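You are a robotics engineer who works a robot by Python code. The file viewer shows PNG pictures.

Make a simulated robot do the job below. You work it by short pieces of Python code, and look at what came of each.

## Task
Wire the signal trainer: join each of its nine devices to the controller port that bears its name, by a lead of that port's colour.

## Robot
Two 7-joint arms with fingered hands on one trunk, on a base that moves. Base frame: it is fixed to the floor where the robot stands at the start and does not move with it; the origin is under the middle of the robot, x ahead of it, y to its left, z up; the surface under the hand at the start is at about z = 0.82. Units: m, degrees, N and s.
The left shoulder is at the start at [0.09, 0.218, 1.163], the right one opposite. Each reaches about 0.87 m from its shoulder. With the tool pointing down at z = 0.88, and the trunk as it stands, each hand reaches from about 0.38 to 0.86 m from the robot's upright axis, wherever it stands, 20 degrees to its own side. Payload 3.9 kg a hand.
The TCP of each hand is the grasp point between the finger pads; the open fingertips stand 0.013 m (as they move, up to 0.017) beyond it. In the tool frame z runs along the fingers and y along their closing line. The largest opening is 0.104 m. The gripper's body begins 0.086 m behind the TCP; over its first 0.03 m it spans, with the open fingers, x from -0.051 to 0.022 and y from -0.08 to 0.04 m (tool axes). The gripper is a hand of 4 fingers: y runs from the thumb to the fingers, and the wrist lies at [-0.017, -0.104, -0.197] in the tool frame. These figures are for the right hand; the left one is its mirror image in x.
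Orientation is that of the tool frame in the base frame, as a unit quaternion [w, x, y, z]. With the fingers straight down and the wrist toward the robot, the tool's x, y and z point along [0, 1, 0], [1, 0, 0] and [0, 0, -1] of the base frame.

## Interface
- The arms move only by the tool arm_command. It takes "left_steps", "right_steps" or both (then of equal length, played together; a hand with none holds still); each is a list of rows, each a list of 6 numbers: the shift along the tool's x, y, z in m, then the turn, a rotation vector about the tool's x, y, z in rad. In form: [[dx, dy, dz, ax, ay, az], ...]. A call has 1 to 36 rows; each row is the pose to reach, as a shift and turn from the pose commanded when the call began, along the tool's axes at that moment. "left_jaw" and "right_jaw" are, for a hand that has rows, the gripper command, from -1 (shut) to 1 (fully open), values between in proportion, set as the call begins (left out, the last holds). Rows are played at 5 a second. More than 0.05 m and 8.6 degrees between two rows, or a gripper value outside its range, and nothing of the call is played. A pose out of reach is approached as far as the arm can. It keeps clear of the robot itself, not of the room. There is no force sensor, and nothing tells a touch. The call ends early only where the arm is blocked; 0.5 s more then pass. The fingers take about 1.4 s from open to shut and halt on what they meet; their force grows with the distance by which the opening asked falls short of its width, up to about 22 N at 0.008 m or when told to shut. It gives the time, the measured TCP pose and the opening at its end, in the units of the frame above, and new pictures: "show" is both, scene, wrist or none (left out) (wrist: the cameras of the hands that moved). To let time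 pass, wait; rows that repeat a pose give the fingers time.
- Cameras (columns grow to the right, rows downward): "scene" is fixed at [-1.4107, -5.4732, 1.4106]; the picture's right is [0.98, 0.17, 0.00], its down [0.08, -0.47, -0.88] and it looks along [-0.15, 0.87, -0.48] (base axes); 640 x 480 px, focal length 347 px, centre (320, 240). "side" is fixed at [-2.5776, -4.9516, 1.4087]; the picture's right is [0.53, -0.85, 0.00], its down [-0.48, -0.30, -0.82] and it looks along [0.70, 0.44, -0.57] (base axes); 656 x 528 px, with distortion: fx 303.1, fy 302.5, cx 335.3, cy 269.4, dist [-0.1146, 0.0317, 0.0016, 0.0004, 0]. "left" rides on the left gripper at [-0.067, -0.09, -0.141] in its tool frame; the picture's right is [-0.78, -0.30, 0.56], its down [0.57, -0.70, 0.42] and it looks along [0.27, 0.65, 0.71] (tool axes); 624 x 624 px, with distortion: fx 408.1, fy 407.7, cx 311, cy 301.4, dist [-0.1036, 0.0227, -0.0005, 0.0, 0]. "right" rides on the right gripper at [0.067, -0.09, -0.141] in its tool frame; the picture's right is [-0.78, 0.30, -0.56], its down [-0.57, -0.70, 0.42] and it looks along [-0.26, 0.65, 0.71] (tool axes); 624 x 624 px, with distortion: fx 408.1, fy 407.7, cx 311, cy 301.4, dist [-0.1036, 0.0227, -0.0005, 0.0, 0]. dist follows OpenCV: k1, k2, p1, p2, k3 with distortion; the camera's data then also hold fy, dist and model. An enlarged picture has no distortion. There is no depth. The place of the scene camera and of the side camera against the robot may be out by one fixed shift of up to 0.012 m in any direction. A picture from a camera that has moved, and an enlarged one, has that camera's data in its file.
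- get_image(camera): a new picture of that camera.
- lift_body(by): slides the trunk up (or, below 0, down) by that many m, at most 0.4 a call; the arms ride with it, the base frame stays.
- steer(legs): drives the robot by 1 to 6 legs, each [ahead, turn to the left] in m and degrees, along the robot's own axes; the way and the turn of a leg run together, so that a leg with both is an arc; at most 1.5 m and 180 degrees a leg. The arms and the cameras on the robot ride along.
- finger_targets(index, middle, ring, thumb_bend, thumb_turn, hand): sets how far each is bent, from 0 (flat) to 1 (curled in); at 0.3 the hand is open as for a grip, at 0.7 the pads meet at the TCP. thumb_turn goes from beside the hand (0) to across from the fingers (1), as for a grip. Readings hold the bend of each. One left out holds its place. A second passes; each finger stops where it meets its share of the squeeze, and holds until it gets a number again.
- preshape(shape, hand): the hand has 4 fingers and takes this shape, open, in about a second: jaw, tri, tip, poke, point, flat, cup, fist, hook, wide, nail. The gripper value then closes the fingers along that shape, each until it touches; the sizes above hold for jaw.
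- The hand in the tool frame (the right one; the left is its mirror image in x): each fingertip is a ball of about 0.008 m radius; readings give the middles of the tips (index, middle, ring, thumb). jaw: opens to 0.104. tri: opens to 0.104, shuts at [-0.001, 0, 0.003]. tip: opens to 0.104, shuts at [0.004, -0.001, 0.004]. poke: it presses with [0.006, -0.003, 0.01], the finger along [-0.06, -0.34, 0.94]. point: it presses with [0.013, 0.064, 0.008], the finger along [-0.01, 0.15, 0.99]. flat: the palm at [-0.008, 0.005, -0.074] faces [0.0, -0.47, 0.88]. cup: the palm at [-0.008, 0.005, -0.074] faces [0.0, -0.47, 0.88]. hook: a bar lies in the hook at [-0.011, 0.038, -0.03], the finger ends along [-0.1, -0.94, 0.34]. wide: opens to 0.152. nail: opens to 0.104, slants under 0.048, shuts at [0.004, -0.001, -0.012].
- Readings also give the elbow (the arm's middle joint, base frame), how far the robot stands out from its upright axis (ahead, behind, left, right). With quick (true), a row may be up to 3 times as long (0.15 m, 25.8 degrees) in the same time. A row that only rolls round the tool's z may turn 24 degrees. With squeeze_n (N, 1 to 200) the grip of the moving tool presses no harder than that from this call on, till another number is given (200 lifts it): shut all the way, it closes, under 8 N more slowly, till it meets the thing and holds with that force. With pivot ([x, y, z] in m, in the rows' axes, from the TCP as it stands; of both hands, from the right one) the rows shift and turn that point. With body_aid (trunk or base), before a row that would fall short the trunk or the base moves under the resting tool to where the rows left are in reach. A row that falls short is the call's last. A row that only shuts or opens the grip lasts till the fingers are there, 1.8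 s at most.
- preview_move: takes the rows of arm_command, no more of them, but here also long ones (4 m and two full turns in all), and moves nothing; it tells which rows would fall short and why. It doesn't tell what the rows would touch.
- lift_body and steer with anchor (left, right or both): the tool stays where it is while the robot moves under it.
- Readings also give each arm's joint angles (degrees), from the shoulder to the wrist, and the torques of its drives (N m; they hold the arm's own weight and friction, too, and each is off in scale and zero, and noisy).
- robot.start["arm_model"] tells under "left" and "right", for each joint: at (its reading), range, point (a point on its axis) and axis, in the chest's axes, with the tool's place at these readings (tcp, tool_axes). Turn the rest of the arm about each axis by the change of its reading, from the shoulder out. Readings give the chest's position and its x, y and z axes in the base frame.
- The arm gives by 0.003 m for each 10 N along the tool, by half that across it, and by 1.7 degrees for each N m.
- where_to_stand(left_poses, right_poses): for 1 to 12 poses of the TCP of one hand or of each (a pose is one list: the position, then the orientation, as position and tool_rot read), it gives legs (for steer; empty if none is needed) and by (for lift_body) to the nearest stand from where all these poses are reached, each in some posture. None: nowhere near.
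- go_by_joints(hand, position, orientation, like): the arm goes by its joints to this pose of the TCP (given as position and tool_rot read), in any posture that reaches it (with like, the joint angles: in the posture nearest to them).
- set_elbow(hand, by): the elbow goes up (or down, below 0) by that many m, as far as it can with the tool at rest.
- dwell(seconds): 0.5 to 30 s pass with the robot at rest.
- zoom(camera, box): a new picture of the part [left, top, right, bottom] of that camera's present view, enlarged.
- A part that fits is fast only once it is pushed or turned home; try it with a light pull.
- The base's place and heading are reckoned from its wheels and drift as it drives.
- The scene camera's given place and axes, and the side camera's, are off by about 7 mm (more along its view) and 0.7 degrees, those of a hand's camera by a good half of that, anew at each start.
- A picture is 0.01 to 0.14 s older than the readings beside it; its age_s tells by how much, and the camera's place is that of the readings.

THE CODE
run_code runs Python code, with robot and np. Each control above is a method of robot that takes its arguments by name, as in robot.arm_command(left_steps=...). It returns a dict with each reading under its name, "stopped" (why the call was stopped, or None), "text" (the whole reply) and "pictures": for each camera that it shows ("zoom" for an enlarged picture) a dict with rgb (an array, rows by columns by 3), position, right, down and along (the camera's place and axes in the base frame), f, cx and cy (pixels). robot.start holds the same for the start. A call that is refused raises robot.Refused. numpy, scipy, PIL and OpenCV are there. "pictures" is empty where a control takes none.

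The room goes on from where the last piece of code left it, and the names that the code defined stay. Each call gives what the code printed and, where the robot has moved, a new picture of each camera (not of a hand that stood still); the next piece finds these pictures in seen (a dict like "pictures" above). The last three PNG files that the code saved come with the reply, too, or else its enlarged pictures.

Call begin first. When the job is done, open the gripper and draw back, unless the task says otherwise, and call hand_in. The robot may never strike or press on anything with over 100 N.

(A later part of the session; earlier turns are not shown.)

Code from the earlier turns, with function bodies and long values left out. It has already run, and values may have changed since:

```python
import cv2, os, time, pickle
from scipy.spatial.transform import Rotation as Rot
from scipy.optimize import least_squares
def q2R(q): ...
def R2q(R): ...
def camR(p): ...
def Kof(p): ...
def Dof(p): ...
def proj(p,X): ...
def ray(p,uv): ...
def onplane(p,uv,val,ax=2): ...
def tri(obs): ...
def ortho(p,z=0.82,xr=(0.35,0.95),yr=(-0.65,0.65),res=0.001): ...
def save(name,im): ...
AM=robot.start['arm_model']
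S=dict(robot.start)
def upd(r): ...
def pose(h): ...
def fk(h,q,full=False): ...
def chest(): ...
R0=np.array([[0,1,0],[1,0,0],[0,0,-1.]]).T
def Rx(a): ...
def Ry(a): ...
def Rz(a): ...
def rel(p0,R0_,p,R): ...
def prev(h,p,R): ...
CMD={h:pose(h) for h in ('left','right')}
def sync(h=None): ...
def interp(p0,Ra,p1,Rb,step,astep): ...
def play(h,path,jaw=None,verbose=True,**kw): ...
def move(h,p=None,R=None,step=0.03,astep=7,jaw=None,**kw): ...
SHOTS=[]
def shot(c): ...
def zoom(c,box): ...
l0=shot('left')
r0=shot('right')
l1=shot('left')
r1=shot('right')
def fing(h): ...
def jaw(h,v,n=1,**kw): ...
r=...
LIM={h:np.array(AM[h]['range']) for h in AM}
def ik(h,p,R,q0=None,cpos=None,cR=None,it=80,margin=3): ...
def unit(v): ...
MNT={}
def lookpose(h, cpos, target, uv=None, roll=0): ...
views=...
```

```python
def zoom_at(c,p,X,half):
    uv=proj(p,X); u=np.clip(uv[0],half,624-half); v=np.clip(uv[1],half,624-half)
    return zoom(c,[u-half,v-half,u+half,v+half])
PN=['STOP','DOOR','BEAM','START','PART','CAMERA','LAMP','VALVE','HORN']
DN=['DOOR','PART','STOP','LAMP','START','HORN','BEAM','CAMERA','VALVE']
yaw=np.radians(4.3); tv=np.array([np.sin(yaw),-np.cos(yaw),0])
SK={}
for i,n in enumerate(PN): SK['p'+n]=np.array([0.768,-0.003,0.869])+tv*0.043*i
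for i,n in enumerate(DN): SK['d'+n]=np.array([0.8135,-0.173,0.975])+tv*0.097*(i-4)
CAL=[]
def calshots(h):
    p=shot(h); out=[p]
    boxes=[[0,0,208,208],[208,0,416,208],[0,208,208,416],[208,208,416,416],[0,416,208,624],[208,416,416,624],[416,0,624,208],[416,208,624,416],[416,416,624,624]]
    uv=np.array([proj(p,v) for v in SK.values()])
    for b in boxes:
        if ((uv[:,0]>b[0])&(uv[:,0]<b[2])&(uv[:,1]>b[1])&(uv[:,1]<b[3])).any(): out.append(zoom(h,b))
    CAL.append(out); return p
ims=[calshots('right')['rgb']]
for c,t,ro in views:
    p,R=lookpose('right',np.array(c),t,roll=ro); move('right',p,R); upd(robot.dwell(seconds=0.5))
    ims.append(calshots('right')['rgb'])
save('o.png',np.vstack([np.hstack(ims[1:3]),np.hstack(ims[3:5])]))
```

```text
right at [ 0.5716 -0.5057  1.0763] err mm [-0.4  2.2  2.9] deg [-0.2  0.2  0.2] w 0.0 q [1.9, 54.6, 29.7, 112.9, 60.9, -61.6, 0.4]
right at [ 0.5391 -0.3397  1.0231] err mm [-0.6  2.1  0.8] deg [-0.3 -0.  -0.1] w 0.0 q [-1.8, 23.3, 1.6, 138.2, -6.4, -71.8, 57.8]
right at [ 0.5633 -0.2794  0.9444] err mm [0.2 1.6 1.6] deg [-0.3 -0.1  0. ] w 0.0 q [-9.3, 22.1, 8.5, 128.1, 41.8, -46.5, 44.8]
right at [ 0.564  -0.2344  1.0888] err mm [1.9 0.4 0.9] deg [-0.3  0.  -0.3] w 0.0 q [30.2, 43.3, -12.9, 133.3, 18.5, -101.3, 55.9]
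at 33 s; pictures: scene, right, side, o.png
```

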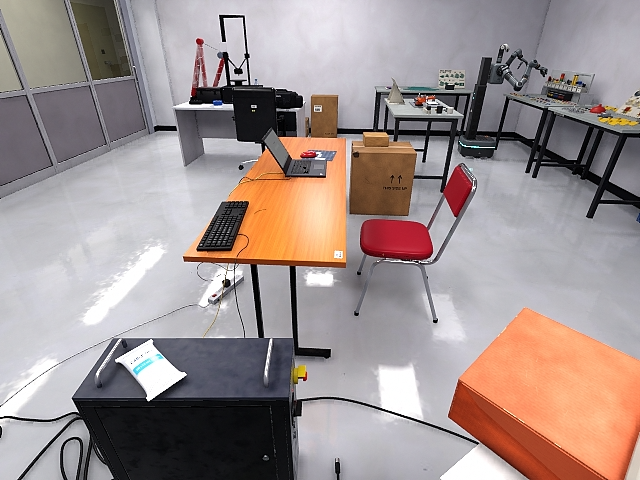

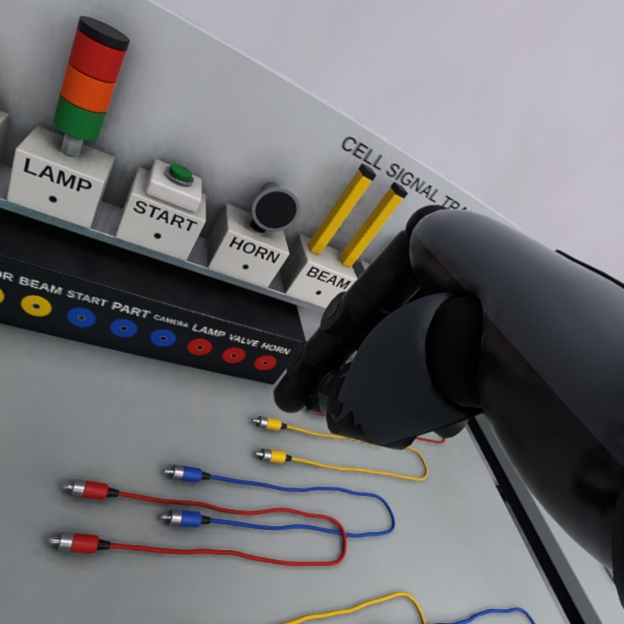

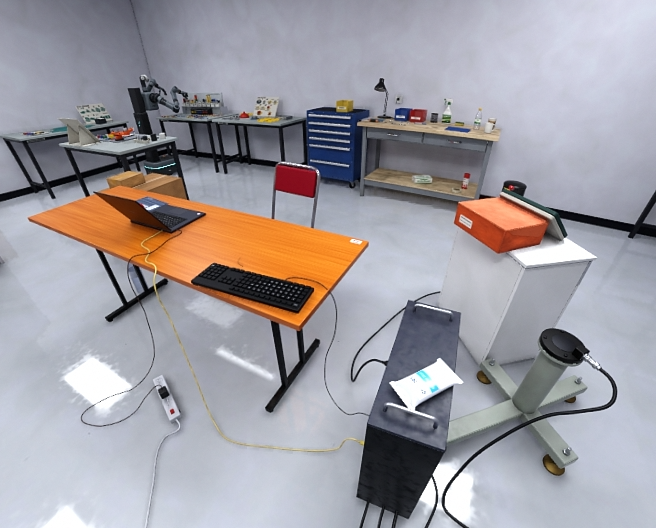

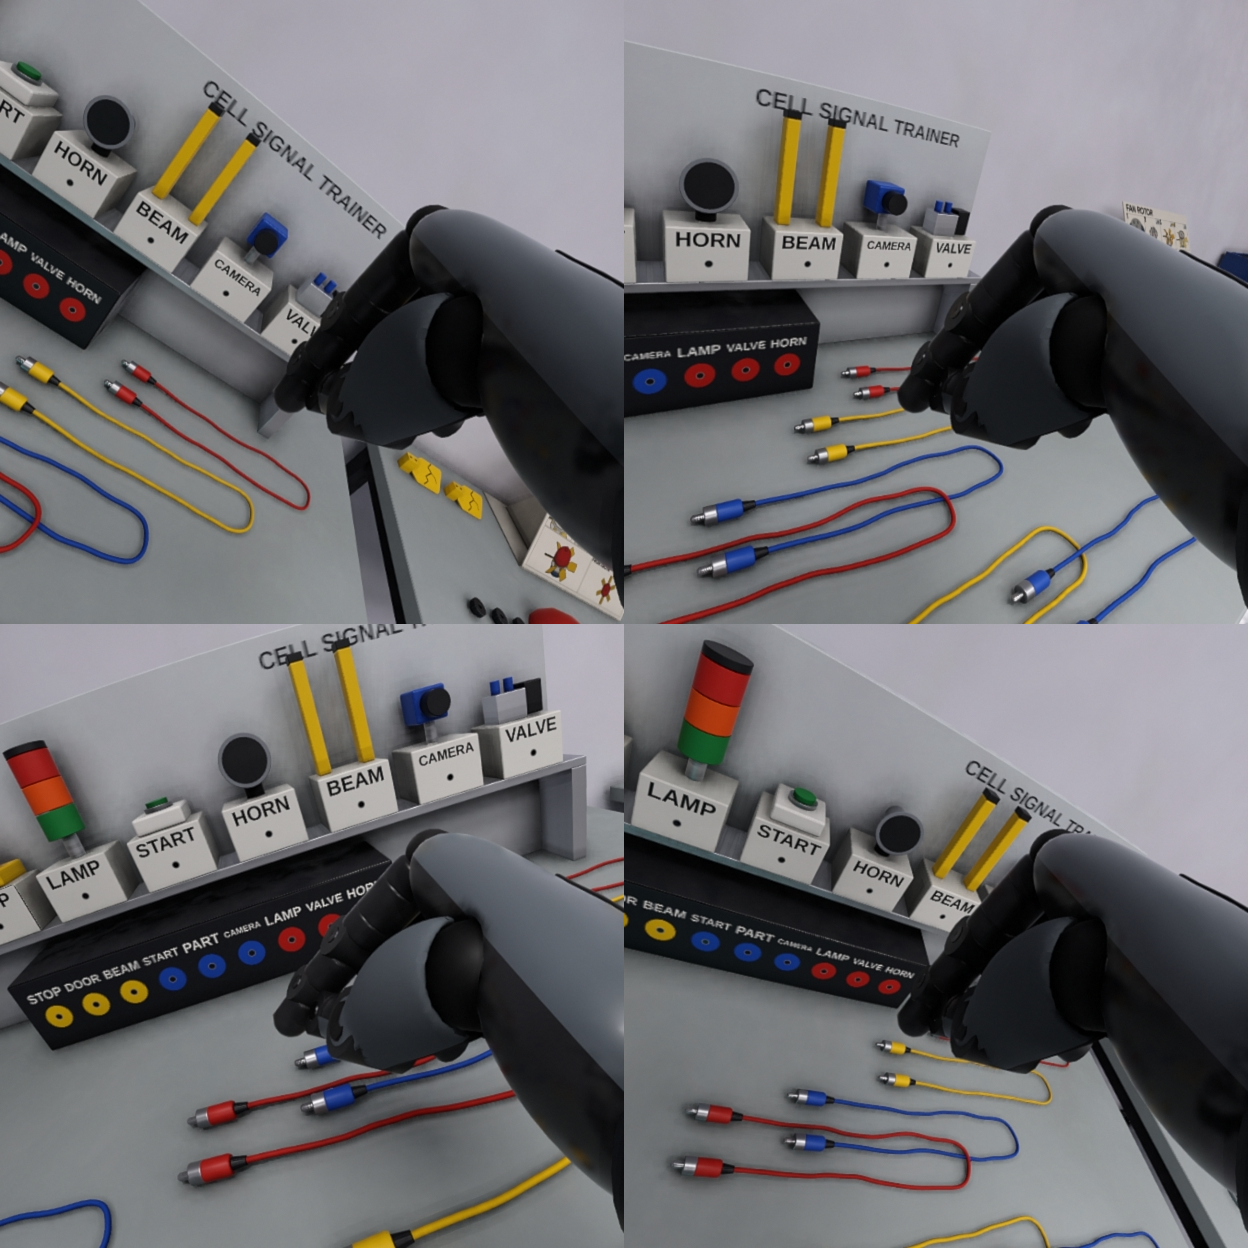

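```python
fing('right')
jaw('right',0)
p,R=lookpose('right',np.array([0.42,-0.45,1.15]),[0.82,-0.42,0.94],roll=0); move('right',p,R)
upd(robot.preshape(shape='tip',hand='left')); jaw('left',-0.4)
lv=[([0.42,0.15,1.15],[0.8,0.1,0.94],0),([0.42,0.05,1.12],[0.8,0.05,0.94],-30),([0.42,0.1,1.05],[0.8,-0.05,0.92],-60),([0.45,-0.05,1.2],[0.8,-0.1,0.92],-10),([0.5,0.3,1.1],[0.8,0.05,0.92],-80)]
for c,t,ro in lv:
    p,R=lookpose('left',np.array(c),t,roll=ro); q,e,pts=ik('left',p,R); print(p,q.round(),round(e,4),pts[3],pts[5])
ims=[]
for c,t,ro in lv:
    p,R=lookpose('left',np.array(c),t,roll=ro); move('left',p,R); upd(robot.dwell(seconds=0.5))
    ims.append(calshots('left')['rgb'])
save('o.png',np.vstack([np.hstack(ims[0:2]),np.hstack(ims[2:4])]))
```

```text
tip 0.0 [0.74, 1.0, 1.0, 0.71, 1.0] [[0.0053, -0.0085, 0.0004], [-0.0113, -0.0031, -0.0562], [-0.0305, -0.0048, -0.0642], [-0.0047, 0.0048, -0.001]]
right at [ 0.5732 -0.508   1.0754] err mm [ 1.2 -0.1  2. ] deg [-0.2 -0.4  0.1] w 0.0501 q [6.1, 48.8, 30.8, 112.7, 57.4, -66.1, -3.0]
[0.5749 0.1995 1.0708] [ 23.  65. -19. 137.  24. -68.  56.] 0.0002 [0.182  0.4741 1.0435] [0.3914 0.2366 1.1921]
[0.5566 0.1106 1.0181] [ 31.  53. -47. 136.  -5. -84. 102.] 0.0002 [0.2261 0.4288 1.0042] [0.3593 0.13   1.1203]
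[0.5645 0.0814 0.9427] [  1.  31. -31. 126. -12. -43.  99.] 0.0001 [0.1031 0.3609 0.8923] [0.3744 0.1787 1.0074]
[0.5827 0.0002 1.0878] [ 70.  48. -57. 123.  33. -89.  85.] 0.0001 [0.341  0.3612 1.1249] [0.4212 0.039  1.2368]
[0.6032 0.2313 0.9683] [  6.  36.   4. 118.  61. -57.  60.] 0.0 [0.1316 0.3942 0.9187] [0.4569 0.3773 1.0525]
left at [0.4345 0.1964 1.1535] err mm [-140.4   -3.1   82.7] deg [ 0.4 28.1  6.9] w 0.0305 q [46.2, 65.5, -2.5, 143.8, 76.6, -115.1, 66.3]
left at [0.4352 0.1977 1.1537] err mm [-121.4   87.1  135.6] deg [ 21.4  30.4 -20.4] w 0.0305 q [45.9, 65.6, -2.2, 143.8, 76.6, -115.0, 66.1]
left at [0.4334 0.1982 1.1529] err mm [-131.1  116.8  210.2] deg [ 51.6  25.3 -18.1] w 0.0305 q [45.4, 65.3, -1.5, 143.8, 77.1, -115.0, 66.2]
left at [0.4507 0.0318 1.1669] err mm [-132.    31.6   79.1] deg [ 51.5  25.4 -17.9] w 0.0305 q [109.5, 45.7, -67.3, 118.8, 86.7, -115.0, 53.5]
left at [0.5412 0.2617 1.2479] err mm [-62.   30.4 279.6] deg [ 51.3  25.5 -18. ] w 0.0305 q [112.2, 83.2, -74.4, 96.4, 108.3, -98.0, 54.1]
at 48 s; pictures: scene, right, left, side, o.png
```

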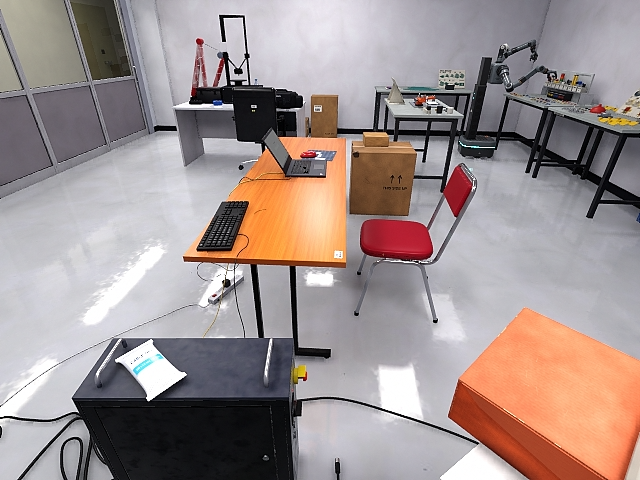

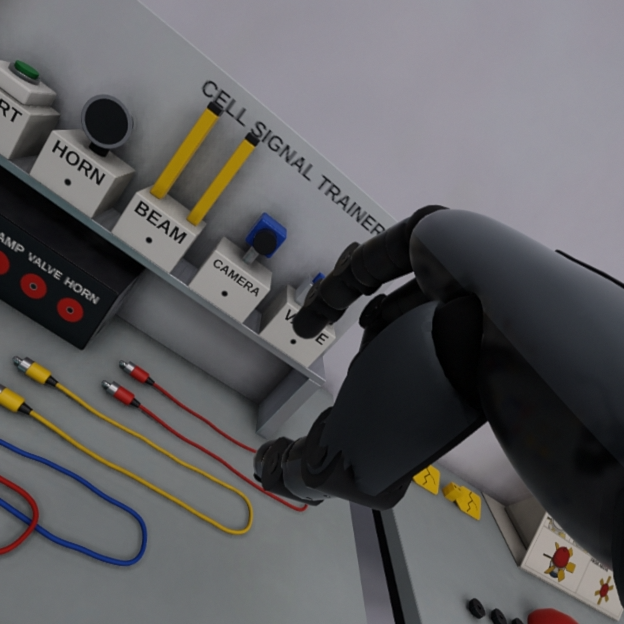

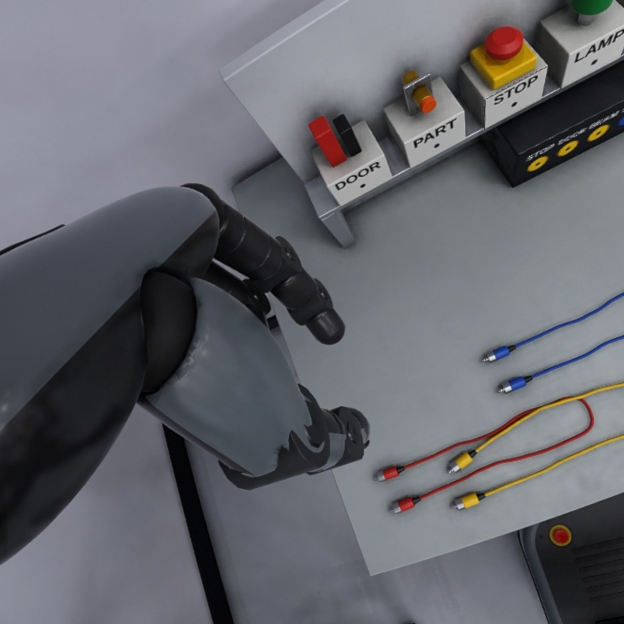

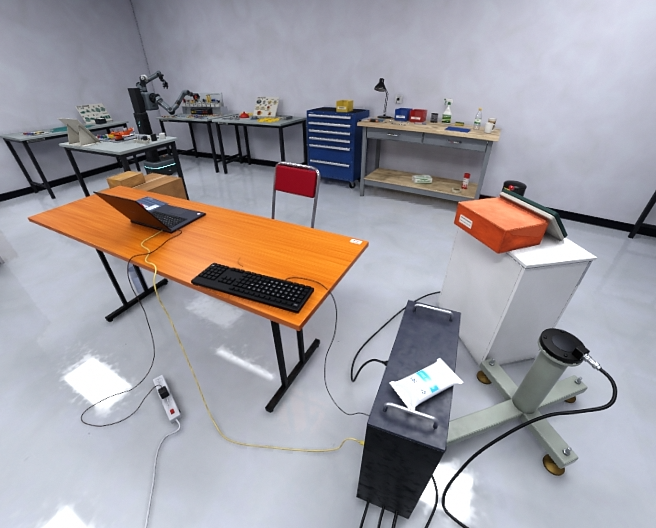

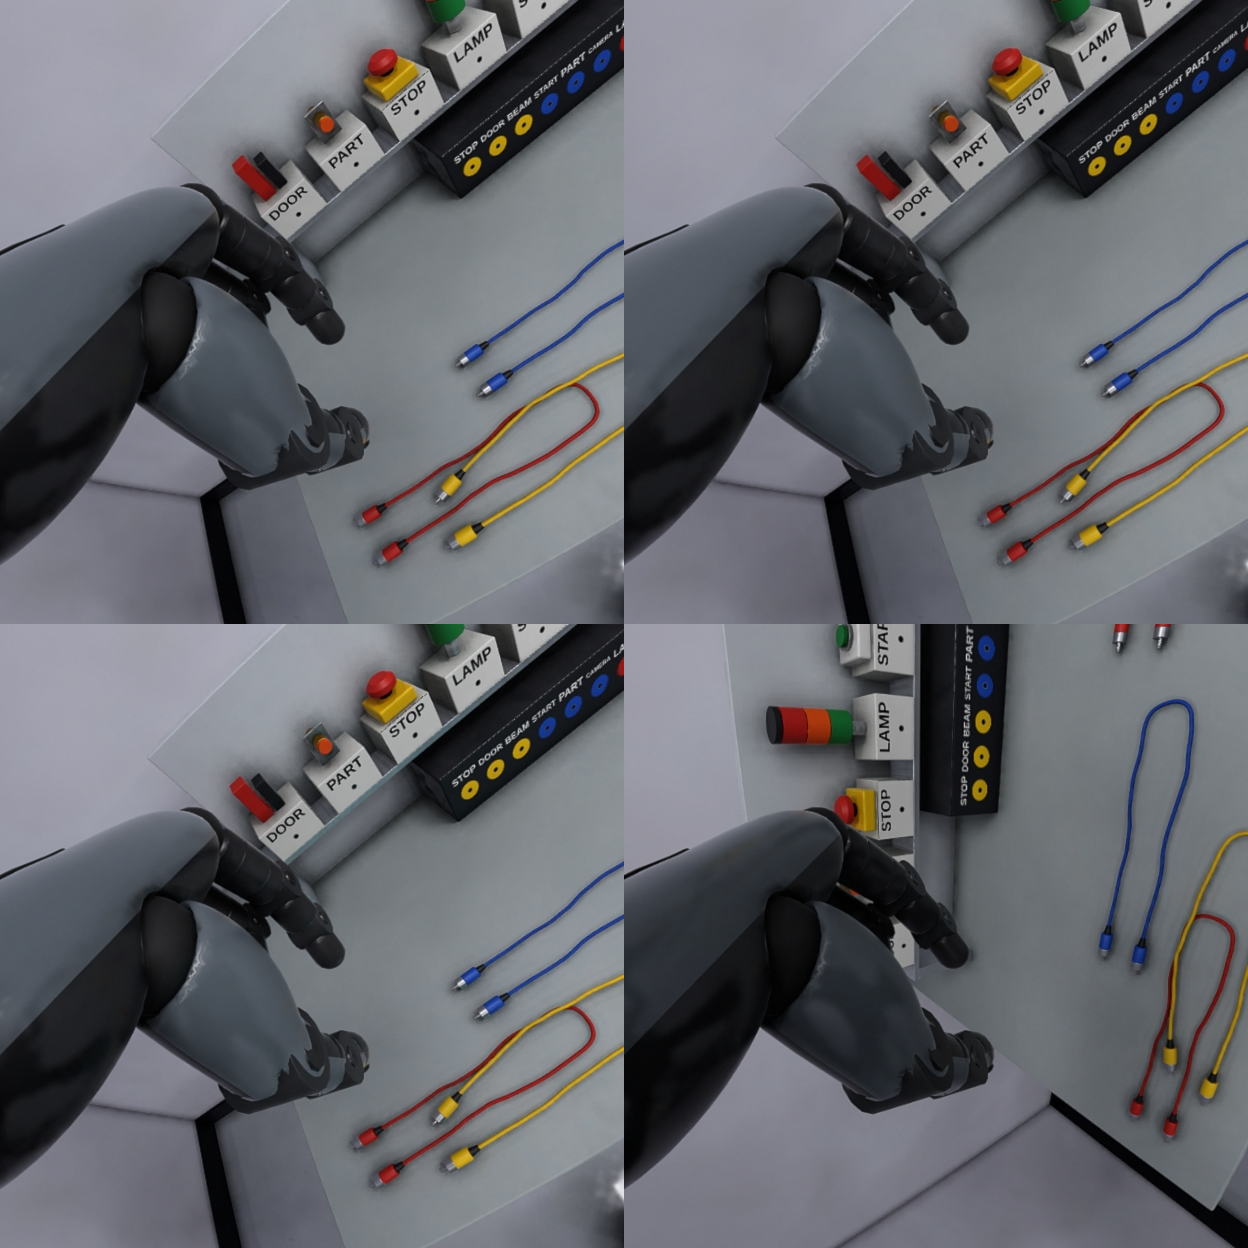

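```python
class Short(Exception): pass
LAST={}
def play(h,path,jaw=None,verbose=True,check=True,tol=0.008,**kw):
    r=None
    for i in range(0,len(path),36):
        seg=path[i:i+36]; p0,Ra=CMD[h]
        rows=[rel(p0,Ra,p,R) for p,R in seg]
        if check and (np.abs(np.array(rows)).max()>1e-6):
            t=robot.preview_move(**{h+'_steps':rows})['text']
            if not t.startswith('every row is in reach'): raise Short('preview: '+t)
        args={h+'_steps':rows}
        if jaw is not None and i==0: args[h+'_jaw']=float(jaw)
        r=upd(robot.arm_command(**args,**kw)); LAST['r']=r
        CMD[h]=(np.array(seg[-1][0]),np.array(seg[-1][1]))
        p,R=pose(h); e=p-CMD[h][0]; ea=np.degrees(Rot.from_matrix(R@CMD[h][1].T).as_rotvec())
        extra=[l for l in r['text'].split('\n') if not any(l.startswith(k) for k in ('time','left_','right_','trunk travel','robot x','stands out','chest'))]
        if extra: print('NOTE',extra)
        if r['stopped'] or np.linalg.norm(e)>tol or np.linalg.norm(ea)>4:
            sync(h); raise Short(f"{h} stopped={r['stopped']} at {p} err {e} {ea} q {S[h+'_joint angles']}")
    if verbose: print(h,'at',p,'err mm',(e*1000).round(1),'deg',ea.round(1),'w',S[h+'_width'],'q',S[h+'_joint angles'])
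    return r
def dwell(t=0.5): return upd(robot.dwell(seconds=t))
def gbj(h,p,R,like=None):
    kw={} if like is None else {'like':[float(a) for a in like]}
    r=upd(robot.go_by_joints(hand=h,position=[float(a) for a in p],orientation=R2q(R),**kw)); dwell(); sync(h)
    print(h,'gbj',pose(h)[0],S[h+'_joint angles'],r['stopped'])
    return r
dwell(); sync()
ims=[]
for k,(c,t,ro) in enumerate(lv):
    p,R=lookpose('left',np.array(c),t,roll=ro)
    if k==0: gbj('left',p,R,like=[23,55,-19,130,24,-68,56])
    else: move('left',p,R); dwell()
    ims.append(calshots('left')['rgb'])
save('o.png',np.vstack([np.hstack(ims[0:2]),np.hstack(ims[2:4])]))
```

```text
left gbj [0.5744 0.1989 1.0714] [26.4, 77.4, -25.9, 137.7, 25.6, -61.2, 66.0] None
NOTE ["left joints allow a turn about the tool's z of: [90.0, -40.0]"]
left at [0.5579 0.1109 1.0175] err mm [ 1.3  0.3 -0.6] deg [-0.1 -0.2  0.2] w 0.0305 q [28.3, 49.9, -44.3, 135.8, -7.0, -84.0, 98.8]
NOTE ["left joints allow a turn about the tool's z of: [340.0, -100.0]"]
left at [0.5638 0.0806 0.9425] err mm [-0.7 -0.8 -0.2] deg [-0.3 -0.4 -0.2] w 0.0305 q [8.0, 45.9, -38.9, 125.2, -18.0, -42.3, 119.7]
NOTE ["left joints allow a turn about the tool's z of: [250.0, -80.0]"]
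left at [0.5823 0.0008 1.0895] err mm [-0.4  0.6  1.7] deg [ 0.   0.1 -0.1] w 0.0305 q [64.1, 42.7, -51.3, 122.5, 28.3, -92.3, 79.6]
NOTE ["left joints allow a turn about the tool's z of: [20.0, -160.0]"]
left at [0.6056 0.2317 0.9674] err mm [ 2.4  0.4 -0.9] deg [-0.3 -0.3  0.1] w 0.0305 q [5.7, 62.1, -9.2, 117.6, 70.2, -34.7, 71.0]
at 63 s; pictures: scene, left, side, o.png
```

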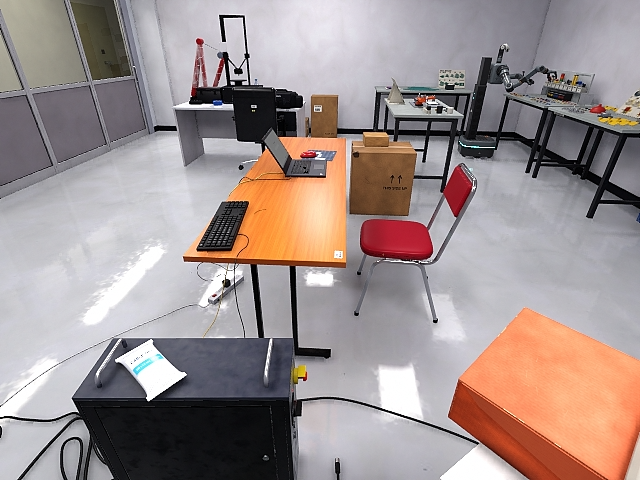

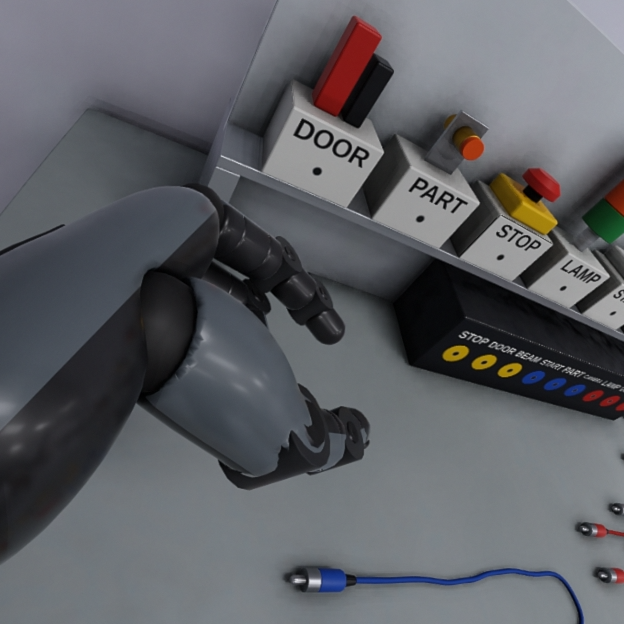

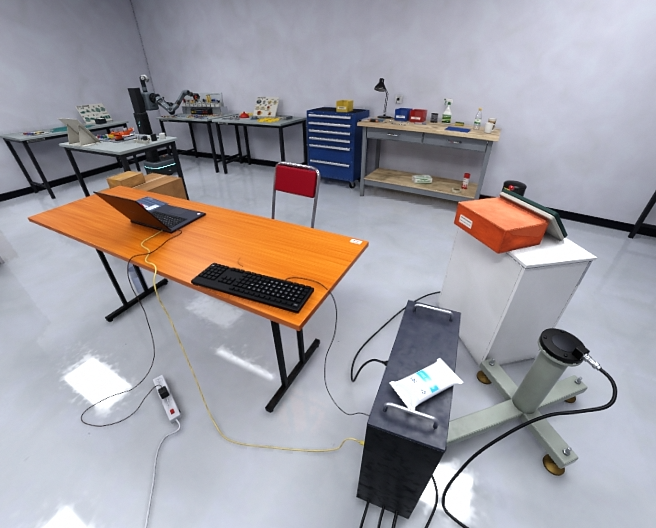

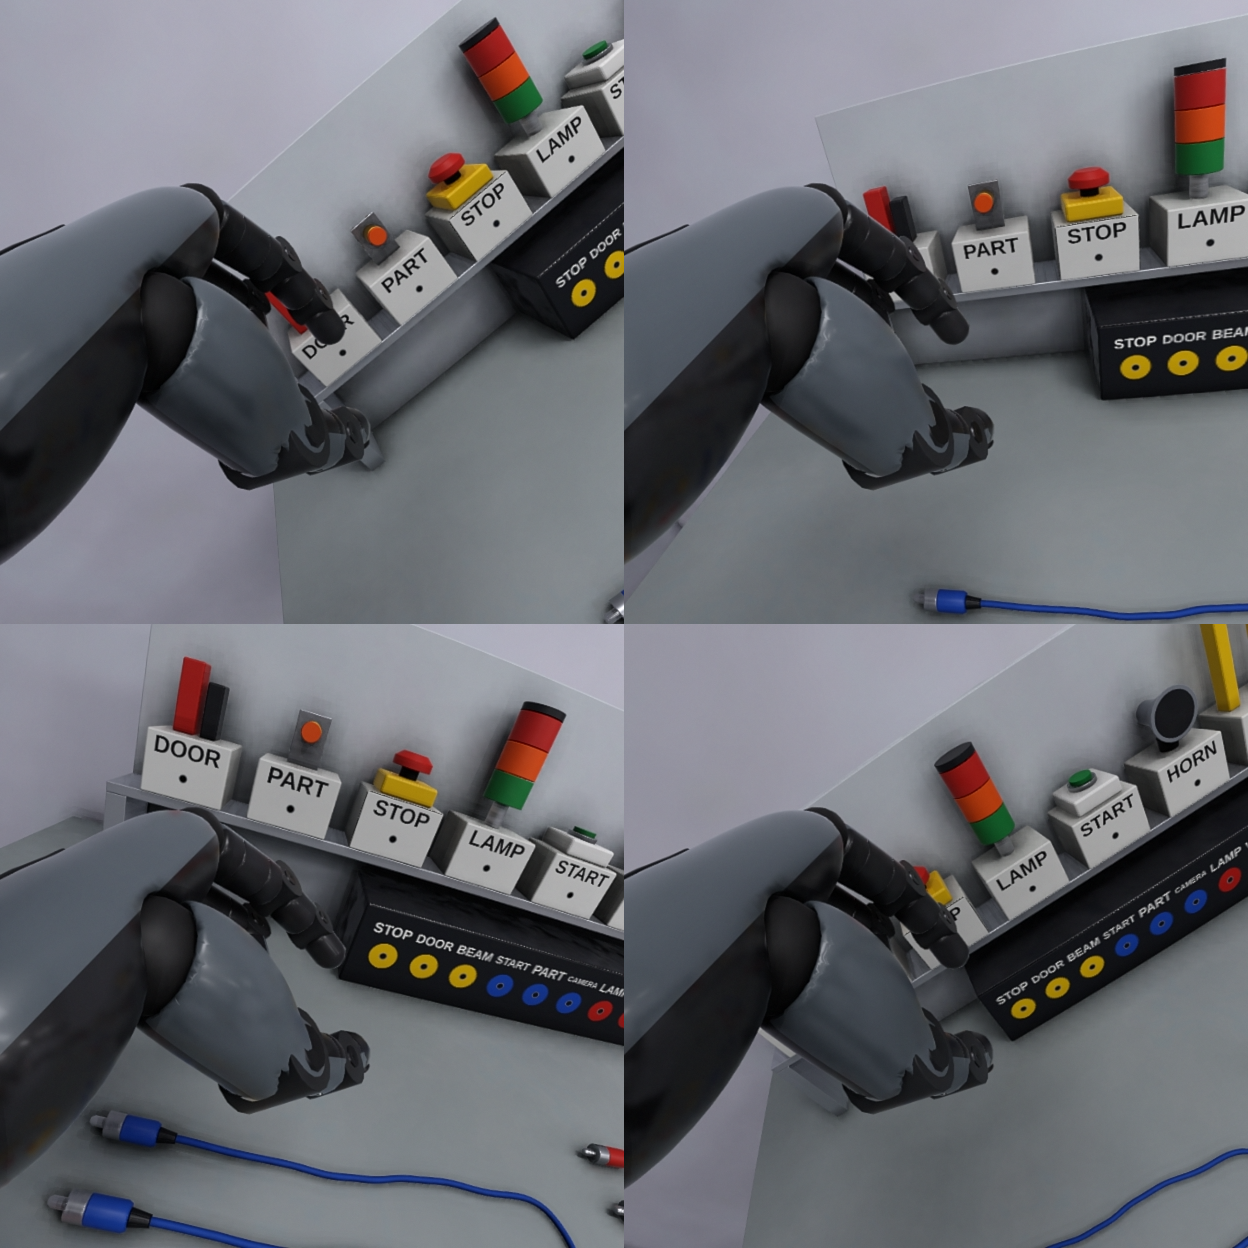

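```python
nv=np.array([np.cos(yaw),np.sin(yaw),0]); zv=np.array([0,0,1.])
DELTA={'left':np.zeros(6),'right':np.zeros(6)}
def cor(p,d=None):
    if p['cam'] not in DELTA or p.get('cor'): return p
    d=DELTA[p['cam']] if d is None else d
    R=camR(p); q=dict(p); q['position']=p['position']+R@d[:3]; R2=R@Rot.from_rotvec(d[3:]).as_matrix()
    q['right'],q['down'],q['along']=R2.T; q['cor']=True; return q
def patch(p,C,eu,ev,half,res):
    a=np.arange(-half,half+1e-9,res)
    X=C+a[None,:,None]*eu+a[:,None,None]*ev
    uv=proj(p,X).astype(np.float32); H,W=p['rgb'].shape[:2]
    ok=(uv[...,0]>0)&(uv[...,0]<W-1)&(uv[...,1]>0)&(uv[...,1]<H-1)
    return cv2.remap(p['rgb'],uv[...,0],uv[...,1],cv2.INTER_LINEAR),ok,X
def detsock(p,name,half=0.024,C=None):
    p=cor(p); C=SK[name] if C is None else C; res=0.0002
    if (C-p['position'])@p['along']<0.03: return None
    im,ok,X=patch(p,C,tv,-zv,half,res)
    if ok.mean()<0.3: return None
    f=cv2.GaussianBlur(im.astype(np.float32),(0,0),1.5)
    if name[0]=='d':
        g=f.mean(2); m=g<0.55*np.percentile(g[ok],70); lo,hi=15,90
    else:
        i=PN.index(name[1:])//3
        s=[(f[...,0]+f[...,1])/2-f[...,2],f[...,2]-(f[...,0]+f[...,1])/2,f[...,0]-(f[...,1]+f[...,2])/2][i]
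        t=np.percentile(s[ok],93)
        if t<25: return None
        m=s>t/2; lo,hi=400,800
    m=(m&ok).astype(np.uint8)
    cs,_=cv2.findContours(m,cv2.RETR_EXTERNAL,cv2.CHAIN_APPROX_NONE); best=None
    okd=cv2.erode(ok.astype(np.uint8),np.ones((5,5)),borderValue=0)
    for c in cs:
        A=cv2.contourArea(c)*(res*1000)**2
        if not lo<A<hi or not okd[c[:,0,1],c[:,0,0]].all(): continue
        M=cv2.moments(c); u,v=M['m10']/M['m00'],M['m01']/M['m00']
        rr=np.hypot(c[:,0,0]-u,c[:,0,1]-v)
        if rr.std()/rr.mean()>(0.1 if name[0]=='d' else 0.03): continue
        d=np.hypot(u-im.shape[1]/2,v-im.shape[0]/2)*res
        if d<0.013 and (best is None or d<best[0]): best=(d,C+tv*(u*res-half)-zv*(v*res-half),rr.mean()*res)
    if best is None: return None
    return proj(p,best[1]),best[1],best[2]
def collect():
    O=[]
    for k,v in enumerate(CAL):
        for n in SK:
            got=None
            for p in v[1:]:
                d=detsock(p,n)
                if d is not None: got=(k,p,n,d[0],d[2])
            if got: O.append(got)
    return O
O=collect(); print(len(O),[sum(o[0]==k for o in O) for k in range(len(CAL))],{n:sum(o[2]==n for o in O) for n in SK})
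names=list(SK)
def BA(O,sig=(0.0004,0.0008)):
    ks=sorted(set(o[0] for o in O)); 
    Rs=[camR(o[1]) for o in O]
    nrm=[cv2.undistortPointsIter(np.array([[o[3]]],float),Kof(o[1]),Dof(o[1]),None,None,(3,50,1e-9))[0,0] for o in O]
    def f(x):
        D={'left':x[:6],'right':x[6:12]}; P=x[12:66].reshape(18,3); V=x[66:].reshape(-1,6); r=[]
        DR={h:Rot.from_rotvec(D[h][3:]).as_matrix() for h in D}; VR=Rot.from_rotvec(V[:,3:]).as_matrix()
        for o,R,n in zip(O,Rs,nrm):
            h=o[1]['cam']; j=ks.index(o[0])
            c=(P[names.index(o[2])]-o[1]['position']-R@D[h][:3]-V[j,:3])@(VR[j]@R@DR[h])
            r+=list((c[:2]/c[2]-n)*408/0.15)
        r+=list((V[:,:3]/sig[0]).ravel())+list((V[:,3:]/sig[1]).ravel())
        r+=list(x[:3]/0.004)+list(x[6:9]/0.004)+list(x[3:6]/0.007)+list(x[9:12]/0.007)
        return np.array(r)
    x0=np.r_[DELTA['left'],DELTA['right'],np.array([SK[n] for n in names]).ravel(),np.zeros(6*len(ks))]
    s=least_squares(f,x0,x_scale=0.001,loss='soft_l1',f_scale=2)
    return s,ks
s,ks=BA(O)
print('rms px',np.sqrt(np.mean(s.fun[:2*len(O)]**2))*0.15)
sd=np.sqrt(np.diag(np.linalg.inv(s.jac.T@s.jac)))
print(s.x[:12]*1000,sd[:12]*1000,sep='\n'); print(s.x[66:].reshape(-1,6)*1000)
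for n,P,e in zip(names,s.x[12:66].reshape(18,3),sd[12:66].reshape(18,3)): print(n,P,(e*1000).round(2))
print('radii',np.mean([o[4] for o in O if o[2][0]=='d']),np.mean([o[4] for o in O if o[2][0]=='p']))
```

```text
111 [11, 6, 8, 10, 10, 11, 11, 10, 3, 0, 4, 6, 11, 10, 0] {'pSTOP': 8, 'pDOOR': 6, 'pBEAM': 9, 'pSTART': 8, 'pPART': 7, 'pCAMERA': 9, 'pLAMP': 5, 'pVALVE': 4, 'pHORN': 4, 'dDOOR': 4, 'dPART': 5, 'dSTOP': 7, 'dLAMP': 10, 'dSTART': 9, 'dHORN': 5, 'dBEAM': 5, 'dCAMERA': 4, 'dVALVE': 2}
rms px 0.029979423663931117
[-4.495   3.2017  5.8951 -6.1219 -6.3127 -5.8985  0.8944 -2.547  -1.8996  6.0074 -2.5357 -4.0093]
[0.6515 0.5828 0.735  1.1118 1.1475 1.1746 0.796  0.8211 0.7417 1.4313 1.4732 1.2258]
[[-0.2265 -0.0188 -0.0442 -0.6732  0.4324  0.5274]
 [ 0.0253  0.0074  0.0252  0.5826  0.0342 -0.2497]
 [-0.2882  0.4886  0.0734  0.3784  0.0524  0.482 ]
 [ 0.6827  0.0003  0.1052  0.3879 -0.4444 -0.3694]
 [-0.0173 -0.4124  0.0718 -0.6694 -0.1555 -0.1858]
 [ 0.5806 -0.2214  0.1593  0.0054 -1.0755 -0.2909]
 [-0.5997  0.7122  0.2167 -0.8574  0.4217  0.9208]
 [ 0.2825 -0.2146 -0.402   1.1009  0.1792 -0.1863]
 [-0.2405 -0.0965 -0.1501 -0.0092  0.5942 -0.2667]
 [-0.1371  0.1505  0.2246  0.0267 -0.3096  0.1365]
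 [ 0.1025 -0.1812  0.1739 -0.0339 -0.3372 -0.3065]
 [-0.1106 -0.0209 -0.4306  0.2703  0.6831 -0.1648]
 [ 0.0791 -0.0053 -0.0964 -0.4241  0.0911  0.2248]]
pSTOP [0.7757 0.0071 0.8612] [0.83 0.45 0.6 ]
pDOOR [ 0.7795 -0.0366  0.8613] [0.83 0.44 0.61]
pBEAM [ 0.7834 -0.0804  0.8614] [0.81 0.43 0.6 ]
pSTART [ 0.7872 -0.1241  0.8615] [0.81 0.44 0.61]
pPART [ 0.791  -0.1679  0.8617] [0.83 0.45 0.63]
pCAMERA [ 0.7949 -0.2117  0.8618] [0.82 0.46 0.64]
pLAMP [ 0.7987 -0.2554  0.8619] [0.85 0.49 0.67]
pVALVE [ 0.8024 -0.2992  0.8621] [0.86 0.51 0.73]
pHORN [ 0.8061 -0.3429  0.8623] [0.88 0.55 0.77]
dDOOR [0.7912 0.2334 0.9654] [0.92 0.61 0.62]
dPART [0.7998 0.1339 0.9657] [0.85 0.49 0.55]
dSTOP [0.8086 0.0344 0.9659] [0.82 0.43 0.5 ]
dLAMP [ 0.8172 -0.0651  0.9662] [0.79 0.41 0.49]
dSTART [ 0.8259 -0.1646  0.9665] [0.8  0.43 0.52]
dHORN [ 0.8344 -0.264   0.9668] [0.81 0.48 0.58]
dBEAM [ 0.843  -0.3634  0.9672] [0.85 0.55 0.65]
dCAMERA [ 0.8517 -0.4628  0.9675] [0.93 0.65 0.76]
dVALVE [ 0.8607 -0.5624  0.9677] [1.28 0.85 0.92]
radii 0.0032273105658419056 0.013750204877982748
at 63 s; pictures: none, as the robot has not moved
```

```python
def layout(t):
    y=t[3]; n=np.array([np.cos(y),np.sin(y),0]); u=np.array([np.sin(y),-np.cos(y),0]); o=np.array(t[:3]); D={}
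    for i,k in enumerate(PN): D['p'+k]=o+u*0.044*(i-4)
    for i,k in enumerate(DN): D['d'+k]=o+u*0.1*(i-4)+n*0.035+zv*0.105
    return D,n,u
def BA2(O,sig=(0.0004,0.0006)):
    ks=sorted(set(o[0] for o in O)); Rs=[camR(o[1]) for o in O]
    nrm=[cv2.undistortPointsIter(np.array([[o[3]]],float),Kof(o[1]),Dof(o[1]),None,None,(3,50,1e-9))[0,0] for o in O]
    def f(x):
        D={'left':x[:6],'right':x[6:12]}; P=layout(x[12:16])[0]; V=x[16:].reshape(-1,6); r=[]
        DR={h:Rot.from_rotvec(D[h][3:]).as_matrix() for h in D}; VR=Rot.from_rotvec(V[:,3:]).as_matrix()
        for o,R,n in zip(O,Rs,nrm):
            h=o[1]['cam']; j=ks.index(o[0])
            c=(P[o[2]]-o[1]['position']-R@D[h][:3]-V[j,:3])@(VR[j]@R@DR[h])
            r+=list((c[:2]/c[2]-n)*408/0.08)
        r+=list((V[:,:3]/sig[0]).ravel())+list((V[:,3:]/sig[1]).ravel())
        r+=list(x[:3]/0.004)+list(x[6:9]/0.004)+list(x[3:6]/0.007)+list(x[9:12]/0.007)
        return np.array(r)
    x0=np.r_[DELTA['left'],DELTA['right'],[0.791,-0.168,0.8617,0.086],np.zeros(6*len(ks))]
    return least_squares(f,x0,x_scale=0.001,loss='soft_l1',f_scale=2),ks
DELTA['left']=s.x[:6].copy(); DELTA['right']=s.x[6:12].copy()
TR=np.array([0.791,-0.168,0.8617,0.086]); SK,nv,tv=layout(TR)
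O=collect(); print(len(O))
s,ks=BA2(O); sd=np.sqrt(np.diag(np.linalg.inv(s.jac.T@s.jac)))
print('rms px',np.sqrt(np.mean(s.fun[:2*len(O)]**2))*0.08)
print(s.x[:16]*1000,sd[:16]*1000,sep='\n'); print(s.x[16:].reshape(-1,6)*1000)
DELTA['left']=s.x[:6].copy(); DELTA['right']=s.x[6:12].copy(); TR=s.x[12:16].copy(); SK,nv,tv=layout(TR)
zl=zoom('left',[270,528,374,624+8][:3]+[624]) if False else zoom('left',[272,520,376,624])
p=CAL[12][0]
save('a.png',zl['rgb'])
pk=cor(zl); print(onplane(pk,(320,360),0.828))
```

```text
137
rms px 0.025733996364088553
[  -4.7662    2.8398    5.7751   -6.1995   -7.2065   -3.268     1.3578   -1.3072   -1.4677    6.6191   -3.7731   -1.0222  791.675  -167.684   861.0275
   86.6746]
[0.3423 0.3189 0.4907 0.3965 0.4347 0.3885 0.4385 0.4168 0.5284 0.6801 0.639  0.4603 0.4695 0.2973 0.3039 0.5018]
[[-0.381  -0.0443 -0.1815 -1.0181  0.4608  1.1819]
 [ 0.0327 -0.1402 -0.3038  0.8301  0.312  -0.6083]
 [-0.3255  0.5196  0.0023  0.9069  0.1205  0.0153]
 [ 0.7349 -0.2199  0.3638  0.245  -0.5582 -0.618 ]
 [ 0.1121 -0.3323  0.3372 -0.5609 -0.3369  0.3929]
 [ 0.7922 -0.1193  0.3545  0.0153 -1.3455 -0.0487]
 [-0.5824  1.0785  0.3755 -1.1966 -0.0371  1.0495]
 [ 0.5451 -0.1887 -0.3523  1.2448 -0.2709 -0.003 ]
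 [-0.6933  0.0165 -0.0603  0.6249  0.1037  0.346 ]
 [-0.3129 -0.3005 -0.2664 -0.4091  0.3154  0.3204]
 [-0.0522  0.1443  0.2967  0.1356 -0.66    0.0273]
 [ 0.5608 -0.3919  0.2608  0.1588 -0.6143 -0.4908]
 [ 0.1078 -0.0734 -0.4303  0.2682  0.2849 -0.3492]
 [ 0.2912 -0.1767 -0.3716 -0.7557  0.1026  0.0726]
 [-0.7681  1.0897 -0.0221  0.436  -0.0957 -1.5623]]
[0.5582 0.15   0.828 ]
at 63 s; pictures: a.png
```

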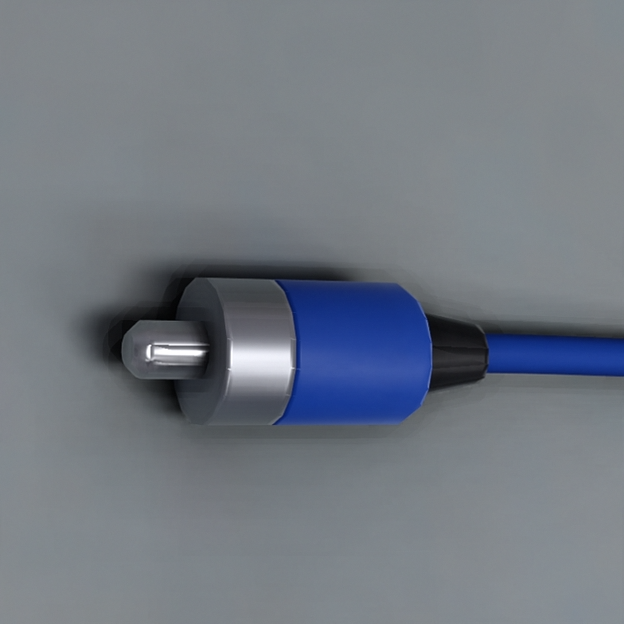

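```python
def sat(im):
    f=im.astype(np.float32); return (f.max(2)-f.min(2))/(f.max(2)+20)
A=cor(CAL[12][0]); B=cor(CAL[14][0]); C_=cor(CAL[8][0]); 
for z in np.arange(0.814,0.832,0.001):
    o=[ (sat(ortho(p,z,(0.53,0.59),(0.0,0.10),0.0003))>0.3).astype(float) for p in (A,B,C_)]
    o2=[ (sat(ortho(cor(CAL[k][0]),z,(0.55,0.69),(-0.43,-0.30),0.0003))>0.3).astype(float) for k in (0,2,4)]
    print(round(z,3),[round((o[i]*o[j]).sum()/o[i].sum(),2) for i,j in((0,1),(0,2),(1,2))],[round((o2[i]*o2[j]).sum()/o2[i].sum(),2) for i,j in((0,1),(0,2),(1,2))])
save('a.png',np.vstack([ortho(p,0.828,(0.54,0.58),(0.11,0.19),0.0001) for p in (pk,A,C_)]))
```

```text
0.814 [np.float64(0.24), np.float64(0.93), np.float64(0.28)] [np.float64(0.83), np.float64(0.47), np.float64(0.28)]
0.815 [np.float64(0.33), np.float64(0.94), np.float64(0.36)] [np.float64(0.85), np.float64(0.49), np.float64(0.32)]
0.816 [np.float64(0.42), np.float64(0.94), np.float64(0.43)] [np.float64(0.87), np.float64(0.51), np.float64(0.37)]
0.817 [np.float64(0.51), np.float64(0.94), np.float64(0.52)] [np.float64(0.89), np.float64(0.54), np.float64(0.41)]
0.818 [np.float64(0.6), np.float64(0.93), np.float64(0.61)] [np.float64(0.91), np.float64(0.56), np.float64(0.45)]
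0.819 [np.float64(0.69), np.float64(0.91), np.float64(0.69)] [np.float64(0.93), np.float64(0.59), np.float64(0.5)]
0.82 [np.float64(0.79), np.float64(0.89), np.float64(0.78)] [np.float64(0.94), np.float64(0.61), np.float64(0.54)]
0.821 [np.float64(0.85), np.float64(0.87), np.float64(0.87)] [np.float64(0.96), np.float64(0.64), np.float64(0.59)]
0.822 [np.float64(0.86), np.float64(0.86), np.float64(0.96)] [np.float64(0.97), np.float64(0.66), np.float64(0.63)]
0.823 [np.float64(0.78), np.float64(0.84), np.float64(0.99)] [np.float64(0.98), np.float64(0.69), np.float64(0.68)]
0.824 [np.float64(0.69), np.float64(0.82), np.float64(0.98)] [np.float64(0.98), np.float64(0.71), np.float64(0.72)]
0.825 [np.float64(0.59), np.float64(0.8), np.float64(0.92)] [np.float64(0.97), np.float64(0.74), np.float64(0.76)]
0.826 [np.float64(0.49), np.float64(0.79), np.float64(0.84)] [np.float64(0.95), np.float64(0.76), np.float64(0.81)]
0.827 [np.float64(0.39), np.float64(0.77), np.float64(0.75)] [np.float64(0.93), np.float64(0.79), np.float64(0.84)]
0.828 [np.float64(0.28), np.float64(0.75), np.float64(0.65)] [np.float64(0.91), np.float64(0.81), np.float64(0.86)]
0.829 [np.float64(0.17), np.float64(0.73), np.float64(0.55)] [np.float64(0.89), np.float64(0.82), np.float64(0.86)]
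0.83 [np.float64(0.08), np.float64(0.71), np.float64(0.45)] [np.float64(0.87), np.float64(0.83), np.float64(0.85)]
0.831 [np.float64(0.03), np.float64(0.69), np.float64(0.37)] [np.float64(0.85), np.float64(0.83), np.float64(0.82)]
0.832 [np.float64(0.0), np.float64(0.68), np.float64(0.28)] [np.float64(0.83), np.float64(0.83), np.float64(0.78)]
at 63 s; pictures: a.png
```

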